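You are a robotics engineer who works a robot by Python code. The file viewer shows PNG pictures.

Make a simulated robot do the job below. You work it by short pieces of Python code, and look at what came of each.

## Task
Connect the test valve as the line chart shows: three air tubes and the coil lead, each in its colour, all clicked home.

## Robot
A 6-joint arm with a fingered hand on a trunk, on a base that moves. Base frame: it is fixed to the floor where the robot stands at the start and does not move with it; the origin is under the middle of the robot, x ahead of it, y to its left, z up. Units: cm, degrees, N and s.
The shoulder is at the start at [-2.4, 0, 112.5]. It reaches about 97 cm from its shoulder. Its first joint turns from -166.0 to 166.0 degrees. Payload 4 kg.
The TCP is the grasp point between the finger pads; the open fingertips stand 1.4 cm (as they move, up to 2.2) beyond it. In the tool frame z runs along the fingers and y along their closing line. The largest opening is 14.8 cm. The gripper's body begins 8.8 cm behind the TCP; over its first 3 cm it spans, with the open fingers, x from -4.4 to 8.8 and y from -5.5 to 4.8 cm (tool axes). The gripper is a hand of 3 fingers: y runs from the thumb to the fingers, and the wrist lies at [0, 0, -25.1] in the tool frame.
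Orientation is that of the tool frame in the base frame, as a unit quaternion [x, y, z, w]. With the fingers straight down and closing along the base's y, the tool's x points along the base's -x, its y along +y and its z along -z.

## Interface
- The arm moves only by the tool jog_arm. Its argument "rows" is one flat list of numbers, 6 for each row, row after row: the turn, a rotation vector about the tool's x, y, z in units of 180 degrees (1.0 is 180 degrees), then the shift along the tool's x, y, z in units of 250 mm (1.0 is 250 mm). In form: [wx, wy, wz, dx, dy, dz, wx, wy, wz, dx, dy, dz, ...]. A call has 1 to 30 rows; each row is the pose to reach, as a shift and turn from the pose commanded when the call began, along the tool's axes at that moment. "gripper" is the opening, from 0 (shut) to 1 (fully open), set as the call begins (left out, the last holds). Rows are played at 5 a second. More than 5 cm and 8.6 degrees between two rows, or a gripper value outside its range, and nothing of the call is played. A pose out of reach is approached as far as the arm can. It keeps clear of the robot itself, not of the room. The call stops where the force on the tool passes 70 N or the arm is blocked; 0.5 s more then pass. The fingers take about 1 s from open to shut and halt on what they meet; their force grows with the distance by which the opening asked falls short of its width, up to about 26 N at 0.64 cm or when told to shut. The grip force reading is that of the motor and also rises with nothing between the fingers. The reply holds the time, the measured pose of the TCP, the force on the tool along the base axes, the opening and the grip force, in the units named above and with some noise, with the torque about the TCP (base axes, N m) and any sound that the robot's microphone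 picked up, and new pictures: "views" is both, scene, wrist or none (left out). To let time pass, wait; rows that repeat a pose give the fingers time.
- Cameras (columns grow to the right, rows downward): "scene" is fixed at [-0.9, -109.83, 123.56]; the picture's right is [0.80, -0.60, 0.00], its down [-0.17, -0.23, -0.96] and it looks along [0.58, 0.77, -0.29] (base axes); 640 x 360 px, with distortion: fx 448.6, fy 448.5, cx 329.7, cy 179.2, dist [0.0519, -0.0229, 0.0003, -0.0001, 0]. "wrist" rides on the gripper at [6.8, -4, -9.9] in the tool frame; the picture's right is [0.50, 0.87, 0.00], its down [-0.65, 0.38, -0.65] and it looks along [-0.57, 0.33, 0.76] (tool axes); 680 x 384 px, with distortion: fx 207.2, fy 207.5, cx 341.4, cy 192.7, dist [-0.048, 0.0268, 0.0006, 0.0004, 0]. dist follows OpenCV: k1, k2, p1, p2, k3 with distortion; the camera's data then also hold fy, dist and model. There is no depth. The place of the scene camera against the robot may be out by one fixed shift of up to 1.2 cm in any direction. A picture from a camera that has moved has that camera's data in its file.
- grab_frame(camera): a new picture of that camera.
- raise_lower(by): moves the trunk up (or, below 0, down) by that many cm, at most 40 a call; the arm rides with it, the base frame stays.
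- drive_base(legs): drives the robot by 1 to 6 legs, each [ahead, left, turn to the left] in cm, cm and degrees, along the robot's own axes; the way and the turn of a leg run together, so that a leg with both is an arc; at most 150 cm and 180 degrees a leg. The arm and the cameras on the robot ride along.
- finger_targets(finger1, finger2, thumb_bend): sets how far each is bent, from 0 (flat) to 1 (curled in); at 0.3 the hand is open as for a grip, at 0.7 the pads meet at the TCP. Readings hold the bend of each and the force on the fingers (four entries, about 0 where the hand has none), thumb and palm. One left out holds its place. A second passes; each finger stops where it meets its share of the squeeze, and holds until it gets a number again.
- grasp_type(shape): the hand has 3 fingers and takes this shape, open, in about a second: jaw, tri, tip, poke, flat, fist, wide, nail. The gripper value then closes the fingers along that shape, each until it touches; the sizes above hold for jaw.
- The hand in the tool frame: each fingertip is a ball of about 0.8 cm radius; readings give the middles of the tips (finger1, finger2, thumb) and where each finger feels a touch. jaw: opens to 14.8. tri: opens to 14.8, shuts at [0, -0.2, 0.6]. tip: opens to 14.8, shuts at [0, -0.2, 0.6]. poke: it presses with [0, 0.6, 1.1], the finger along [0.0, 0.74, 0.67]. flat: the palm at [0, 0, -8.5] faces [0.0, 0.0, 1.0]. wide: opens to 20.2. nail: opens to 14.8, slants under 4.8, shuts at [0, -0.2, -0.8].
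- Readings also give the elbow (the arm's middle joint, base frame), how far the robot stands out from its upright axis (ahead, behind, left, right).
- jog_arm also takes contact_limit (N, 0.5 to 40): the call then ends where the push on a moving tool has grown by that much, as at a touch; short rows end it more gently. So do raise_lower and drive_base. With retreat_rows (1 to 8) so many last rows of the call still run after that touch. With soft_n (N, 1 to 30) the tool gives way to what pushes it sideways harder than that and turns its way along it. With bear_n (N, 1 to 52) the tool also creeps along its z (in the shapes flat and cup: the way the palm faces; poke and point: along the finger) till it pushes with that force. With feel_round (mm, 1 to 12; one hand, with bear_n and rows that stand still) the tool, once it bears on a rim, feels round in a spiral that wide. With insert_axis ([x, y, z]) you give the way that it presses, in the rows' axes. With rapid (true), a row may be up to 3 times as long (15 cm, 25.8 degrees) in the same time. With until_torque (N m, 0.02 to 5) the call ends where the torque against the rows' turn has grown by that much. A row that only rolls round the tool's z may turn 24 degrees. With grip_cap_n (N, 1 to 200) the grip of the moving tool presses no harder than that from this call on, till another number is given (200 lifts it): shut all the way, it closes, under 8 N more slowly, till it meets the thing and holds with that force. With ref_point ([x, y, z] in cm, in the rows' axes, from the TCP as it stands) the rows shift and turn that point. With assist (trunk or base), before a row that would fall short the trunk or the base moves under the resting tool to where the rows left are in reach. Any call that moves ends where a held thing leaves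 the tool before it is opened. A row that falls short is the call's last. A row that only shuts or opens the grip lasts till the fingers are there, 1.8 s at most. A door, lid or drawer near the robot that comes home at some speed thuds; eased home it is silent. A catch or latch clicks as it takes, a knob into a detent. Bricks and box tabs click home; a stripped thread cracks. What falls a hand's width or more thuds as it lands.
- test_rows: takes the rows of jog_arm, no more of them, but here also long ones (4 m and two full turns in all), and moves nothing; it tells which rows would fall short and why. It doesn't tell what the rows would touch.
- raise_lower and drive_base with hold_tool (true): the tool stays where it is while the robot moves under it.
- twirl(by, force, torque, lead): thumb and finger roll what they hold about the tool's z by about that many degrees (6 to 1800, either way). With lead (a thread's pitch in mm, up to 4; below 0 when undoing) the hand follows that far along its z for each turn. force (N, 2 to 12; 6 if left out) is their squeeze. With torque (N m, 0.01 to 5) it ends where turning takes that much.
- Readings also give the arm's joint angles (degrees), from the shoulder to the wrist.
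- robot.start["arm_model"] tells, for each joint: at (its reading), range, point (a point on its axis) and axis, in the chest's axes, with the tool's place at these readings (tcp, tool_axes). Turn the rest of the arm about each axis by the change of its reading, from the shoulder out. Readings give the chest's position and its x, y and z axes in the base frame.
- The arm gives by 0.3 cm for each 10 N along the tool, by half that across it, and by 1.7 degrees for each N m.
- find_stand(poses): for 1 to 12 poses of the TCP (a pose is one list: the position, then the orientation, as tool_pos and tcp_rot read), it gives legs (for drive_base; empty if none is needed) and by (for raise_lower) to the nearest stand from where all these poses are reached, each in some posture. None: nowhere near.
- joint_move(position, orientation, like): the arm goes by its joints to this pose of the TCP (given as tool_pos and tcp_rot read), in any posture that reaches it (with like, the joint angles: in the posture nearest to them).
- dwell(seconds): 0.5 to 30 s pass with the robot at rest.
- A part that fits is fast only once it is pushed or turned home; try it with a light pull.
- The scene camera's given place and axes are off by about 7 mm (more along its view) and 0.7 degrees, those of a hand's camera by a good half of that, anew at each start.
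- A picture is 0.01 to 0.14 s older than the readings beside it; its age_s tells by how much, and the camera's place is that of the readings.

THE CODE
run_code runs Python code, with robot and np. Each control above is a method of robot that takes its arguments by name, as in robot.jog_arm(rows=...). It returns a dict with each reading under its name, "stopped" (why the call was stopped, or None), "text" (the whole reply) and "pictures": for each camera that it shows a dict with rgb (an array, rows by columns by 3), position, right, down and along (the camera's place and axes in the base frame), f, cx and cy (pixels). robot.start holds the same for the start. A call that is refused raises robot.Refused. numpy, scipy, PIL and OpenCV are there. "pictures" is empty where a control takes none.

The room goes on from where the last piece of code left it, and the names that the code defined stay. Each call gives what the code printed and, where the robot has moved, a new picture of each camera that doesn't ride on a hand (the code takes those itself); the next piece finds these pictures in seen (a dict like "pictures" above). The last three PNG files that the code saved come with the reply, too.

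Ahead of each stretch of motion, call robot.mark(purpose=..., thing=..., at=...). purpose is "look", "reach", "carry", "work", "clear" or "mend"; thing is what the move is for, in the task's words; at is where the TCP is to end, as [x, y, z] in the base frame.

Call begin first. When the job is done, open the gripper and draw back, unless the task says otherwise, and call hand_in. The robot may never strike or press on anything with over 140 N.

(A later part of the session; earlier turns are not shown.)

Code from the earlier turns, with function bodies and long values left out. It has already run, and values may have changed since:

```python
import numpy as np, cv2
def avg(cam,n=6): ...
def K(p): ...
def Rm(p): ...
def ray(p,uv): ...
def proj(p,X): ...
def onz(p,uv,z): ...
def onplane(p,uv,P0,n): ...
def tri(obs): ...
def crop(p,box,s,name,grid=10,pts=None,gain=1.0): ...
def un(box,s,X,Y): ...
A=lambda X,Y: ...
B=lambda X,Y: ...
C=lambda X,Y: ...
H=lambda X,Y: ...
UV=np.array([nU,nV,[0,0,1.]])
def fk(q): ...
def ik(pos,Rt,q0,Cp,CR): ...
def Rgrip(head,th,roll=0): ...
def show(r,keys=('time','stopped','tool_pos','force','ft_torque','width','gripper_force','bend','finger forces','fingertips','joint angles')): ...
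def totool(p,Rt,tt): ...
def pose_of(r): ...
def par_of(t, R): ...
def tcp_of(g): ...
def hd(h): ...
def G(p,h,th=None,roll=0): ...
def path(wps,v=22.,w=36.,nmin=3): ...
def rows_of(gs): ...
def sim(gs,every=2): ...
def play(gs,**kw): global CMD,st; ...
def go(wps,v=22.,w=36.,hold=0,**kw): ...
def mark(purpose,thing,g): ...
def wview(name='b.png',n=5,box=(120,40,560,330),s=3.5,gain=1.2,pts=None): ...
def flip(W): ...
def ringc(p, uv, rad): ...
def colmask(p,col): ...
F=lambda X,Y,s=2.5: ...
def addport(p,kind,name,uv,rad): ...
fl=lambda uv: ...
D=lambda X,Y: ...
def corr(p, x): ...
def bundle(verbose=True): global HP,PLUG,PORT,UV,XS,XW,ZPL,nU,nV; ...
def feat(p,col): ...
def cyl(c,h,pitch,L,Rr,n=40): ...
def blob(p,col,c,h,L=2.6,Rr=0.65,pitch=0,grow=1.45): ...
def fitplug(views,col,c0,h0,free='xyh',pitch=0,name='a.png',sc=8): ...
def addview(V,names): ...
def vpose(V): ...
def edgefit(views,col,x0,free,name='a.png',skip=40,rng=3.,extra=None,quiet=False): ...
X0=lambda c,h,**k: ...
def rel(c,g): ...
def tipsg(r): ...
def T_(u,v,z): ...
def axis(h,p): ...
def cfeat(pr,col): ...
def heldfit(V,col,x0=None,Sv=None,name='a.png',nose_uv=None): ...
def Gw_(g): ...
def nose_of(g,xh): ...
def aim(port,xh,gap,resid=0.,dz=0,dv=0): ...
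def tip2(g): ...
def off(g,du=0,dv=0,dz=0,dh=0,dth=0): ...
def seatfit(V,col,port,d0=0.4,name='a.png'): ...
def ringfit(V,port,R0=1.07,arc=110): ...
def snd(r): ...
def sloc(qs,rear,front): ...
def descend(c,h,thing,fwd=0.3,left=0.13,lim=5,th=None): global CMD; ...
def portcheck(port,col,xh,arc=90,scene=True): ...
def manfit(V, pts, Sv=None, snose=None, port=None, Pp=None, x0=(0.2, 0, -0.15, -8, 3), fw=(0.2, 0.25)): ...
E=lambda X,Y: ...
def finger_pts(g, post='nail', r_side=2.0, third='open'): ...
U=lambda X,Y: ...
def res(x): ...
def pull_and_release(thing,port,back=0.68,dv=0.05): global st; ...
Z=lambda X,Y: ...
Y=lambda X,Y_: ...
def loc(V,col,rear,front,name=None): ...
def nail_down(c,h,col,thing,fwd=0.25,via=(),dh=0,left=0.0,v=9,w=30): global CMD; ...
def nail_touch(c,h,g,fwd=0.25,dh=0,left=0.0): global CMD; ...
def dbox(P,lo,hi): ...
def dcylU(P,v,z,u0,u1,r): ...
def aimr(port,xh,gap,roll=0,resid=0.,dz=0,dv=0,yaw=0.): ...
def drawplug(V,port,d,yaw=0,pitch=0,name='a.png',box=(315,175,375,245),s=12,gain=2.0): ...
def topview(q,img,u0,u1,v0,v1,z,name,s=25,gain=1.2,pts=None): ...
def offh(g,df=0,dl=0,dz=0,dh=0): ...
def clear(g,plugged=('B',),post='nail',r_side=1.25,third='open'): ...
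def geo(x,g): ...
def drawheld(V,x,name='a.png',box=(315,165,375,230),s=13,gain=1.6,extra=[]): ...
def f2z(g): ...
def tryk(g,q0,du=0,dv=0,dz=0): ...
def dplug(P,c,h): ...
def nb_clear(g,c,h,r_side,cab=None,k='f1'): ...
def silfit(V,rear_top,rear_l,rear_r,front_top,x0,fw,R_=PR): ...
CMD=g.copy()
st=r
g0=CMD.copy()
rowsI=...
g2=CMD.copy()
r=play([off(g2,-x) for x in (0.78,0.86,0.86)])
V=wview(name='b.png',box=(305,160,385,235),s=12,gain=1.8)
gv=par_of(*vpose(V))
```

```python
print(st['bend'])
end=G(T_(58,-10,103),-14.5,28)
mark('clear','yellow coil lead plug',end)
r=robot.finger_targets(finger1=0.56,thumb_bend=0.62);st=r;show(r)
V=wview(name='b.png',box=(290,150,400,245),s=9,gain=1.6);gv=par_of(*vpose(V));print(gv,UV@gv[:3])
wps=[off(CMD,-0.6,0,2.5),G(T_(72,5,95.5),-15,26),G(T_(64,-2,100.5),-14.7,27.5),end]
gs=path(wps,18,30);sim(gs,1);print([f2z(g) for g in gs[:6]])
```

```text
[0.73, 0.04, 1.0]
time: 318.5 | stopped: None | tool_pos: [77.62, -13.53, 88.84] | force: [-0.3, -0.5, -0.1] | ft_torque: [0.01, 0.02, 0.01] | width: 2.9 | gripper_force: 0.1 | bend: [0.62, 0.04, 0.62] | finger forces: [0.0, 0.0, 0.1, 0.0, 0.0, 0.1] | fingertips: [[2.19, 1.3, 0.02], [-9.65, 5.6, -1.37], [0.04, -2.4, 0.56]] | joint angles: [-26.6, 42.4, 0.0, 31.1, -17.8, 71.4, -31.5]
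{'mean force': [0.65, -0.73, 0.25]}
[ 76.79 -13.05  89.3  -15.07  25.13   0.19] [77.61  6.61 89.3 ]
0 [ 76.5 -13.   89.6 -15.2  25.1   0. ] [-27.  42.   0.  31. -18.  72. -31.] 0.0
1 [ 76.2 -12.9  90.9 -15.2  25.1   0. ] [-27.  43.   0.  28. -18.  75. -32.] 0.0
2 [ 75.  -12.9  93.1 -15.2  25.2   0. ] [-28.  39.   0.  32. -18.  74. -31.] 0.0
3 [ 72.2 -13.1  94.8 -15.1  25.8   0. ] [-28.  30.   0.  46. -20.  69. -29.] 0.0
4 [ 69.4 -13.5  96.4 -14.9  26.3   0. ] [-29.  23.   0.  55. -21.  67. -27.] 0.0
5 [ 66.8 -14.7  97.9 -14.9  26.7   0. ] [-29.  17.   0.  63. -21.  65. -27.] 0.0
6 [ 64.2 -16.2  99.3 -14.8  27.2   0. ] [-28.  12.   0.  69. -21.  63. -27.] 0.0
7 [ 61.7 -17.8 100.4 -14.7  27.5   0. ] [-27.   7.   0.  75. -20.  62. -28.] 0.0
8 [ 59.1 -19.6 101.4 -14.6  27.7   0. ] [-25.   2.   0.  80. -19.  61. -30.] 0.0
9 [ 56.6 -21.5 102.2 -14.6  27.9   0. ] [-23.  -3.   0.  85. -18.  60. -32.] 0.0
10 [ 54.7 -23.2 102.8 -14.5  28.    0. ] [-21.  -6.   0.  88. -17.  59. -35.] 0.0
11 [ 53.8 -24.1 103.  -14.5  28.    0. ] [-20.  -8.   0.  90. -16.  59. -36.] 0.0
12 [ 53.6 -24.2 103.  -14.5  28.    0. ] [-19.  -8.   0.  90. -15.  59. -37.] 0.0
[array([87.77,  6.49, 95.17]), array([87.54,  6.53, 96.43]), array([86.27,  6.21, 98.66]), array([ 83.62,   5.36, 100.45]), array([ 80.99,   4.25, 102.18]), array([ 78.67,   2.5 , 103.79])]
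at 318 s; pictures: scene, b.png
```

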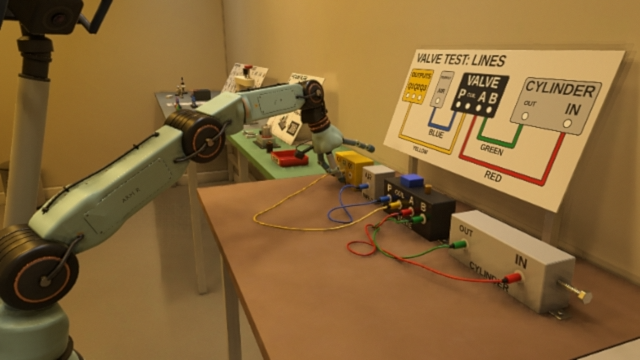

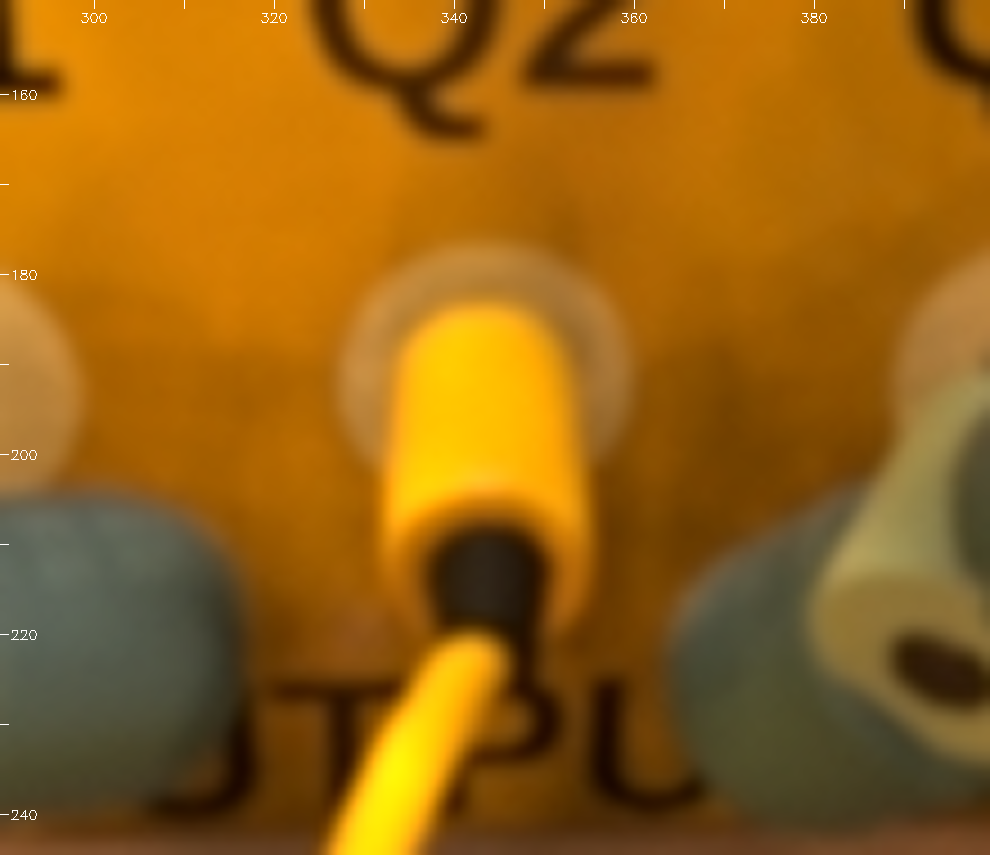

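```python
end=G(T_(56,-16,102),-14.5,28)
mark('clear','yellow coil lead plug',end)
wps=[off(CMD,-0.6,0,2.5),G(T_(72,5,95.5),-15,26),G(T_(63,-4,100),-14.7,27.5),end]
gs=path(wps,18,30)
r=play(gs[:5]);print(snd(r))
r=play(gs[5:],gripper=1.0);print(snd(r),r['width'])
V=wview(name='b.png',box=(130,60,680,330),s=2.6,gain=1.3)
S=avg('scene',5);crop(S,(230,130,600,330),4,'a.png',gain=1.3)
```

```text
cmd [ 68.78 -13.77  96.62 -14.93  26.35   0.  ] meas [ 69.39 -13.82  96.53 -15.09  26.57  -0.1 ]
time: 320.0 | stopped: None | force: [-0.3, 1.4, 0.0] | ft_torque: [-0.01, 0.0, 0.01] | finger forces: [0.0, 0.0, 0.0, 0.0, 0.0, 0.0] | fingertips: [[2.89, 1.6, 0.59], [-9.65, 5.6, -1.37], [-0.05, -2.3, 0.57]] | joint angles: [-28.8, 22.4, 0.0, 56.6, -20.8, 65.8, -27.3]
{"joints allow a turn about the tool's z of": [200.0, -140.0]}
[]
cmd [ 50.2  -29.52 102.   -14.5   28.     0.  ] meas [ 50.34 -29.82 101.86 -14.65  28.19   0.29]
time: 322.0 | stopped: None | force: [1.0, -0.2, -0.4] | ft_torque: [-0.02, -0.02, -0.03] | finger forces: [0.1, 0.0, 0.0, 0.0, 0.0, 0.1] | fingertips: [[7.06, 4.11, 0.51], [-7.12, 4.04, 0.68], [0.03, -8.26, 0.58]] | joint angles: [-8.9, -13.4, 0.0, 97.4, -7.6, 54.5, -48.0]
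{"joints allow a turn about the tool's z of": [220.0, -120.0]}
[] 14.77
at 322 s; pictures: scene, b.png, a.png
```

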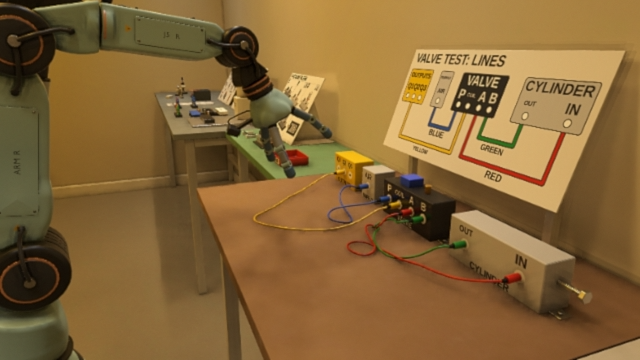

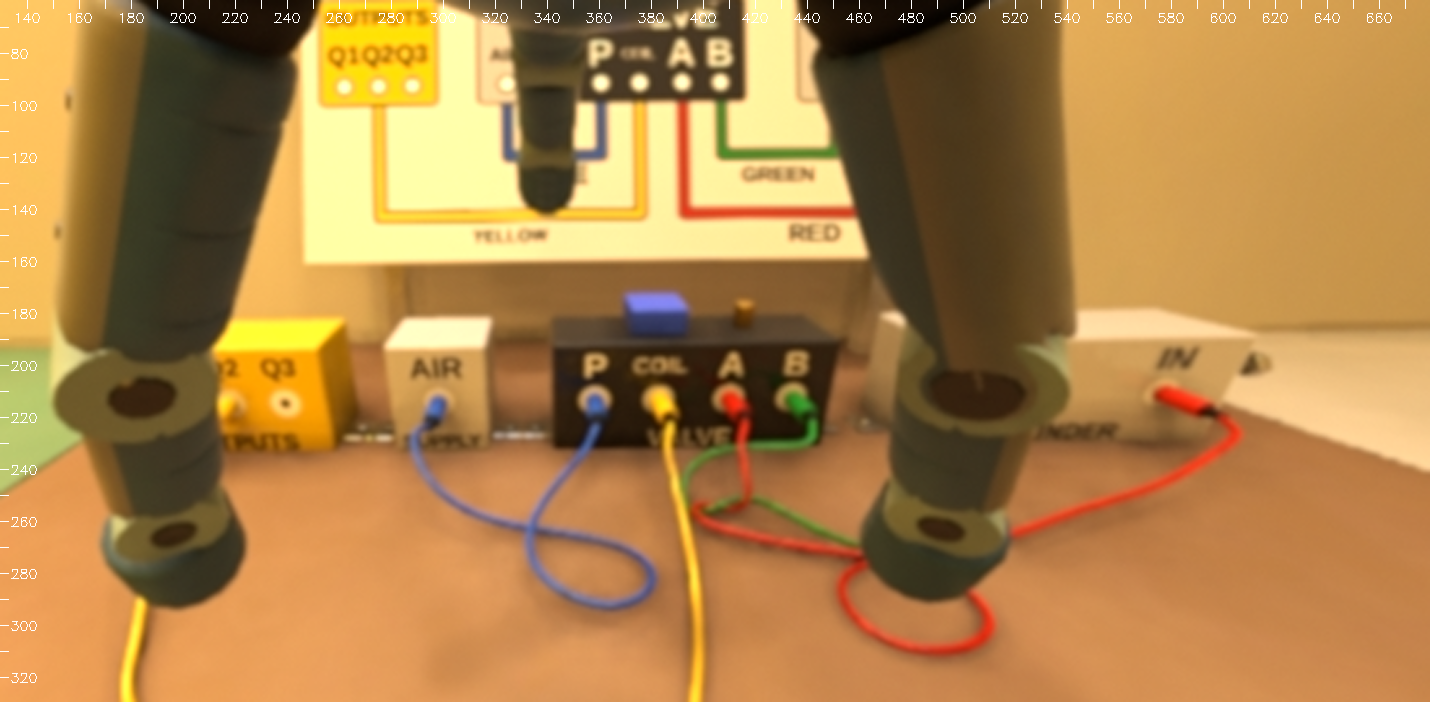

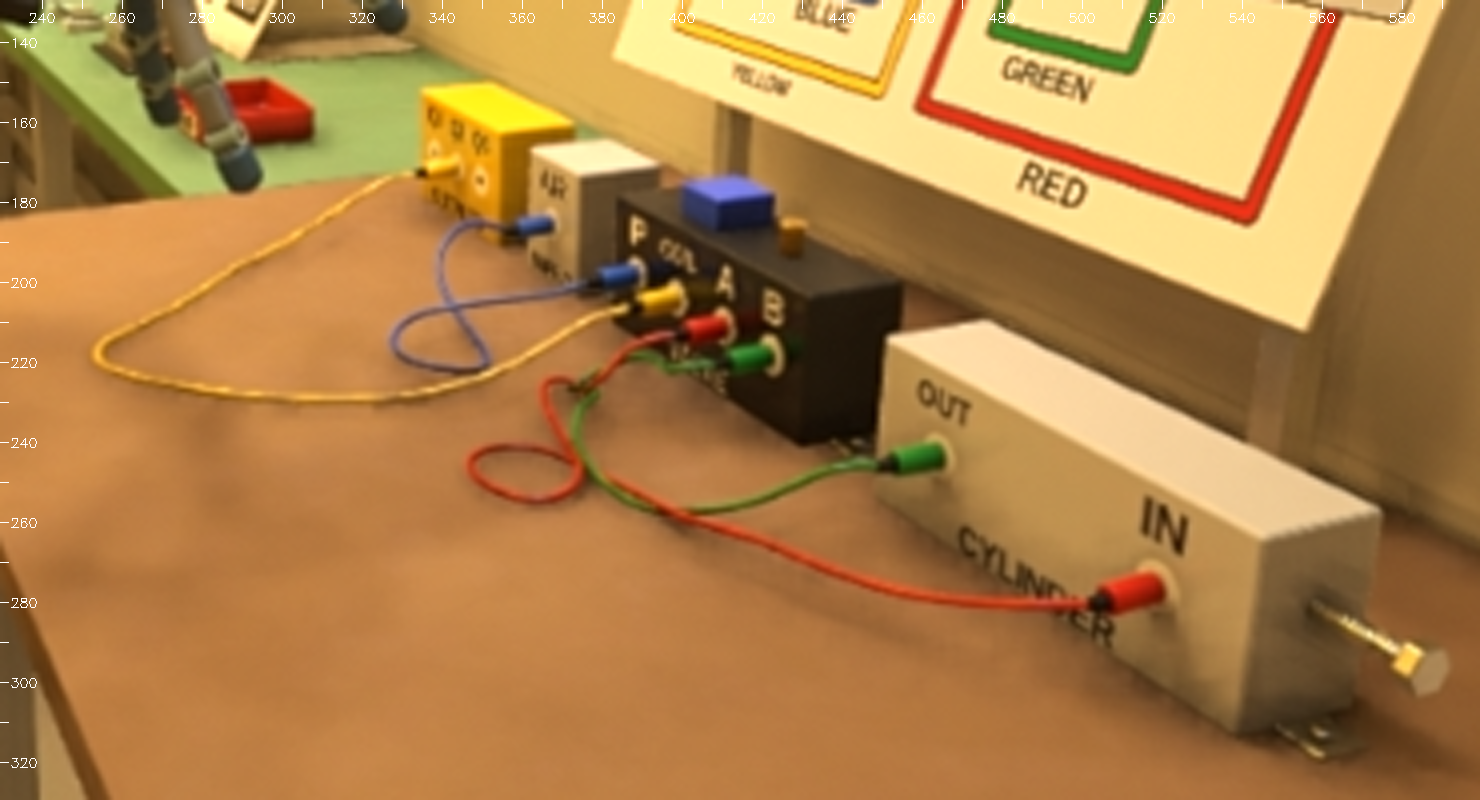

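```python
S=avg('scene',10)
crop(S,(325,160,440,235),11,'a.png',gain=1.5)
crop(S,(440,225,540,295),11,'b.png',gain=1.3)
crop(S,(395,40,610,190),5,'c.png',gain=1.0)
```

```text
at 322 s; pictures: a.png, b.png, c.png
```

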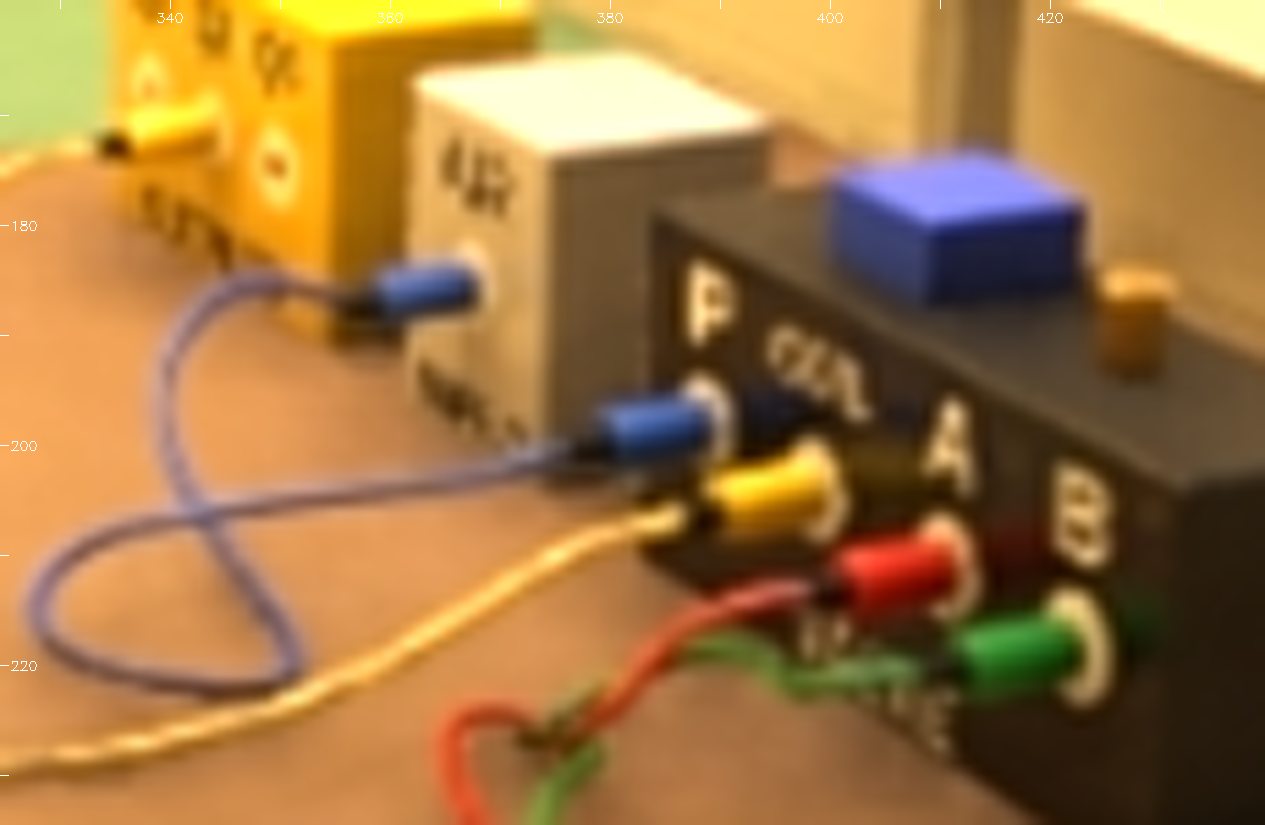

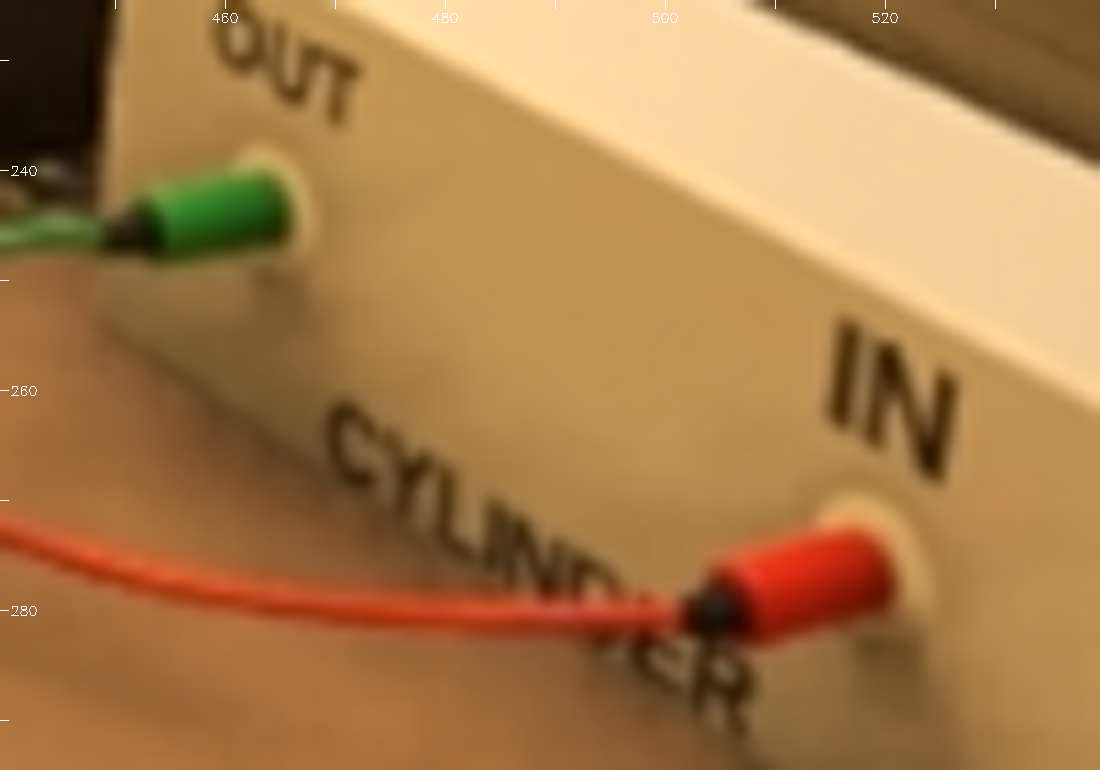

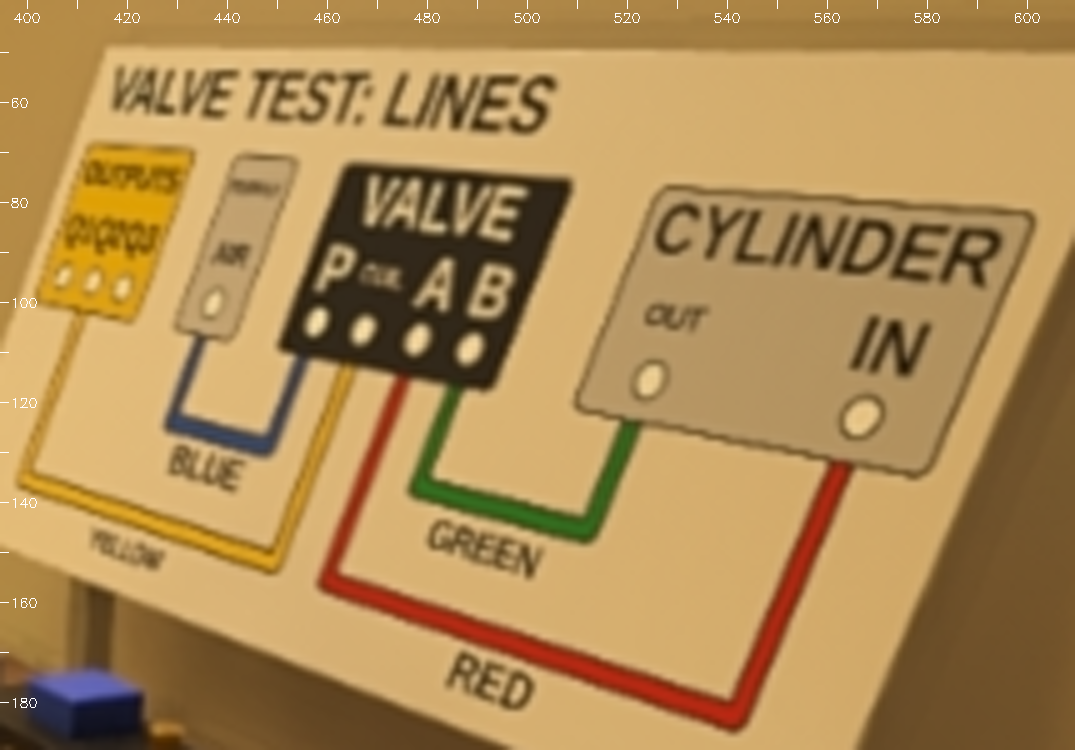

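Request:
hand_in()

```text
Handed in.
```

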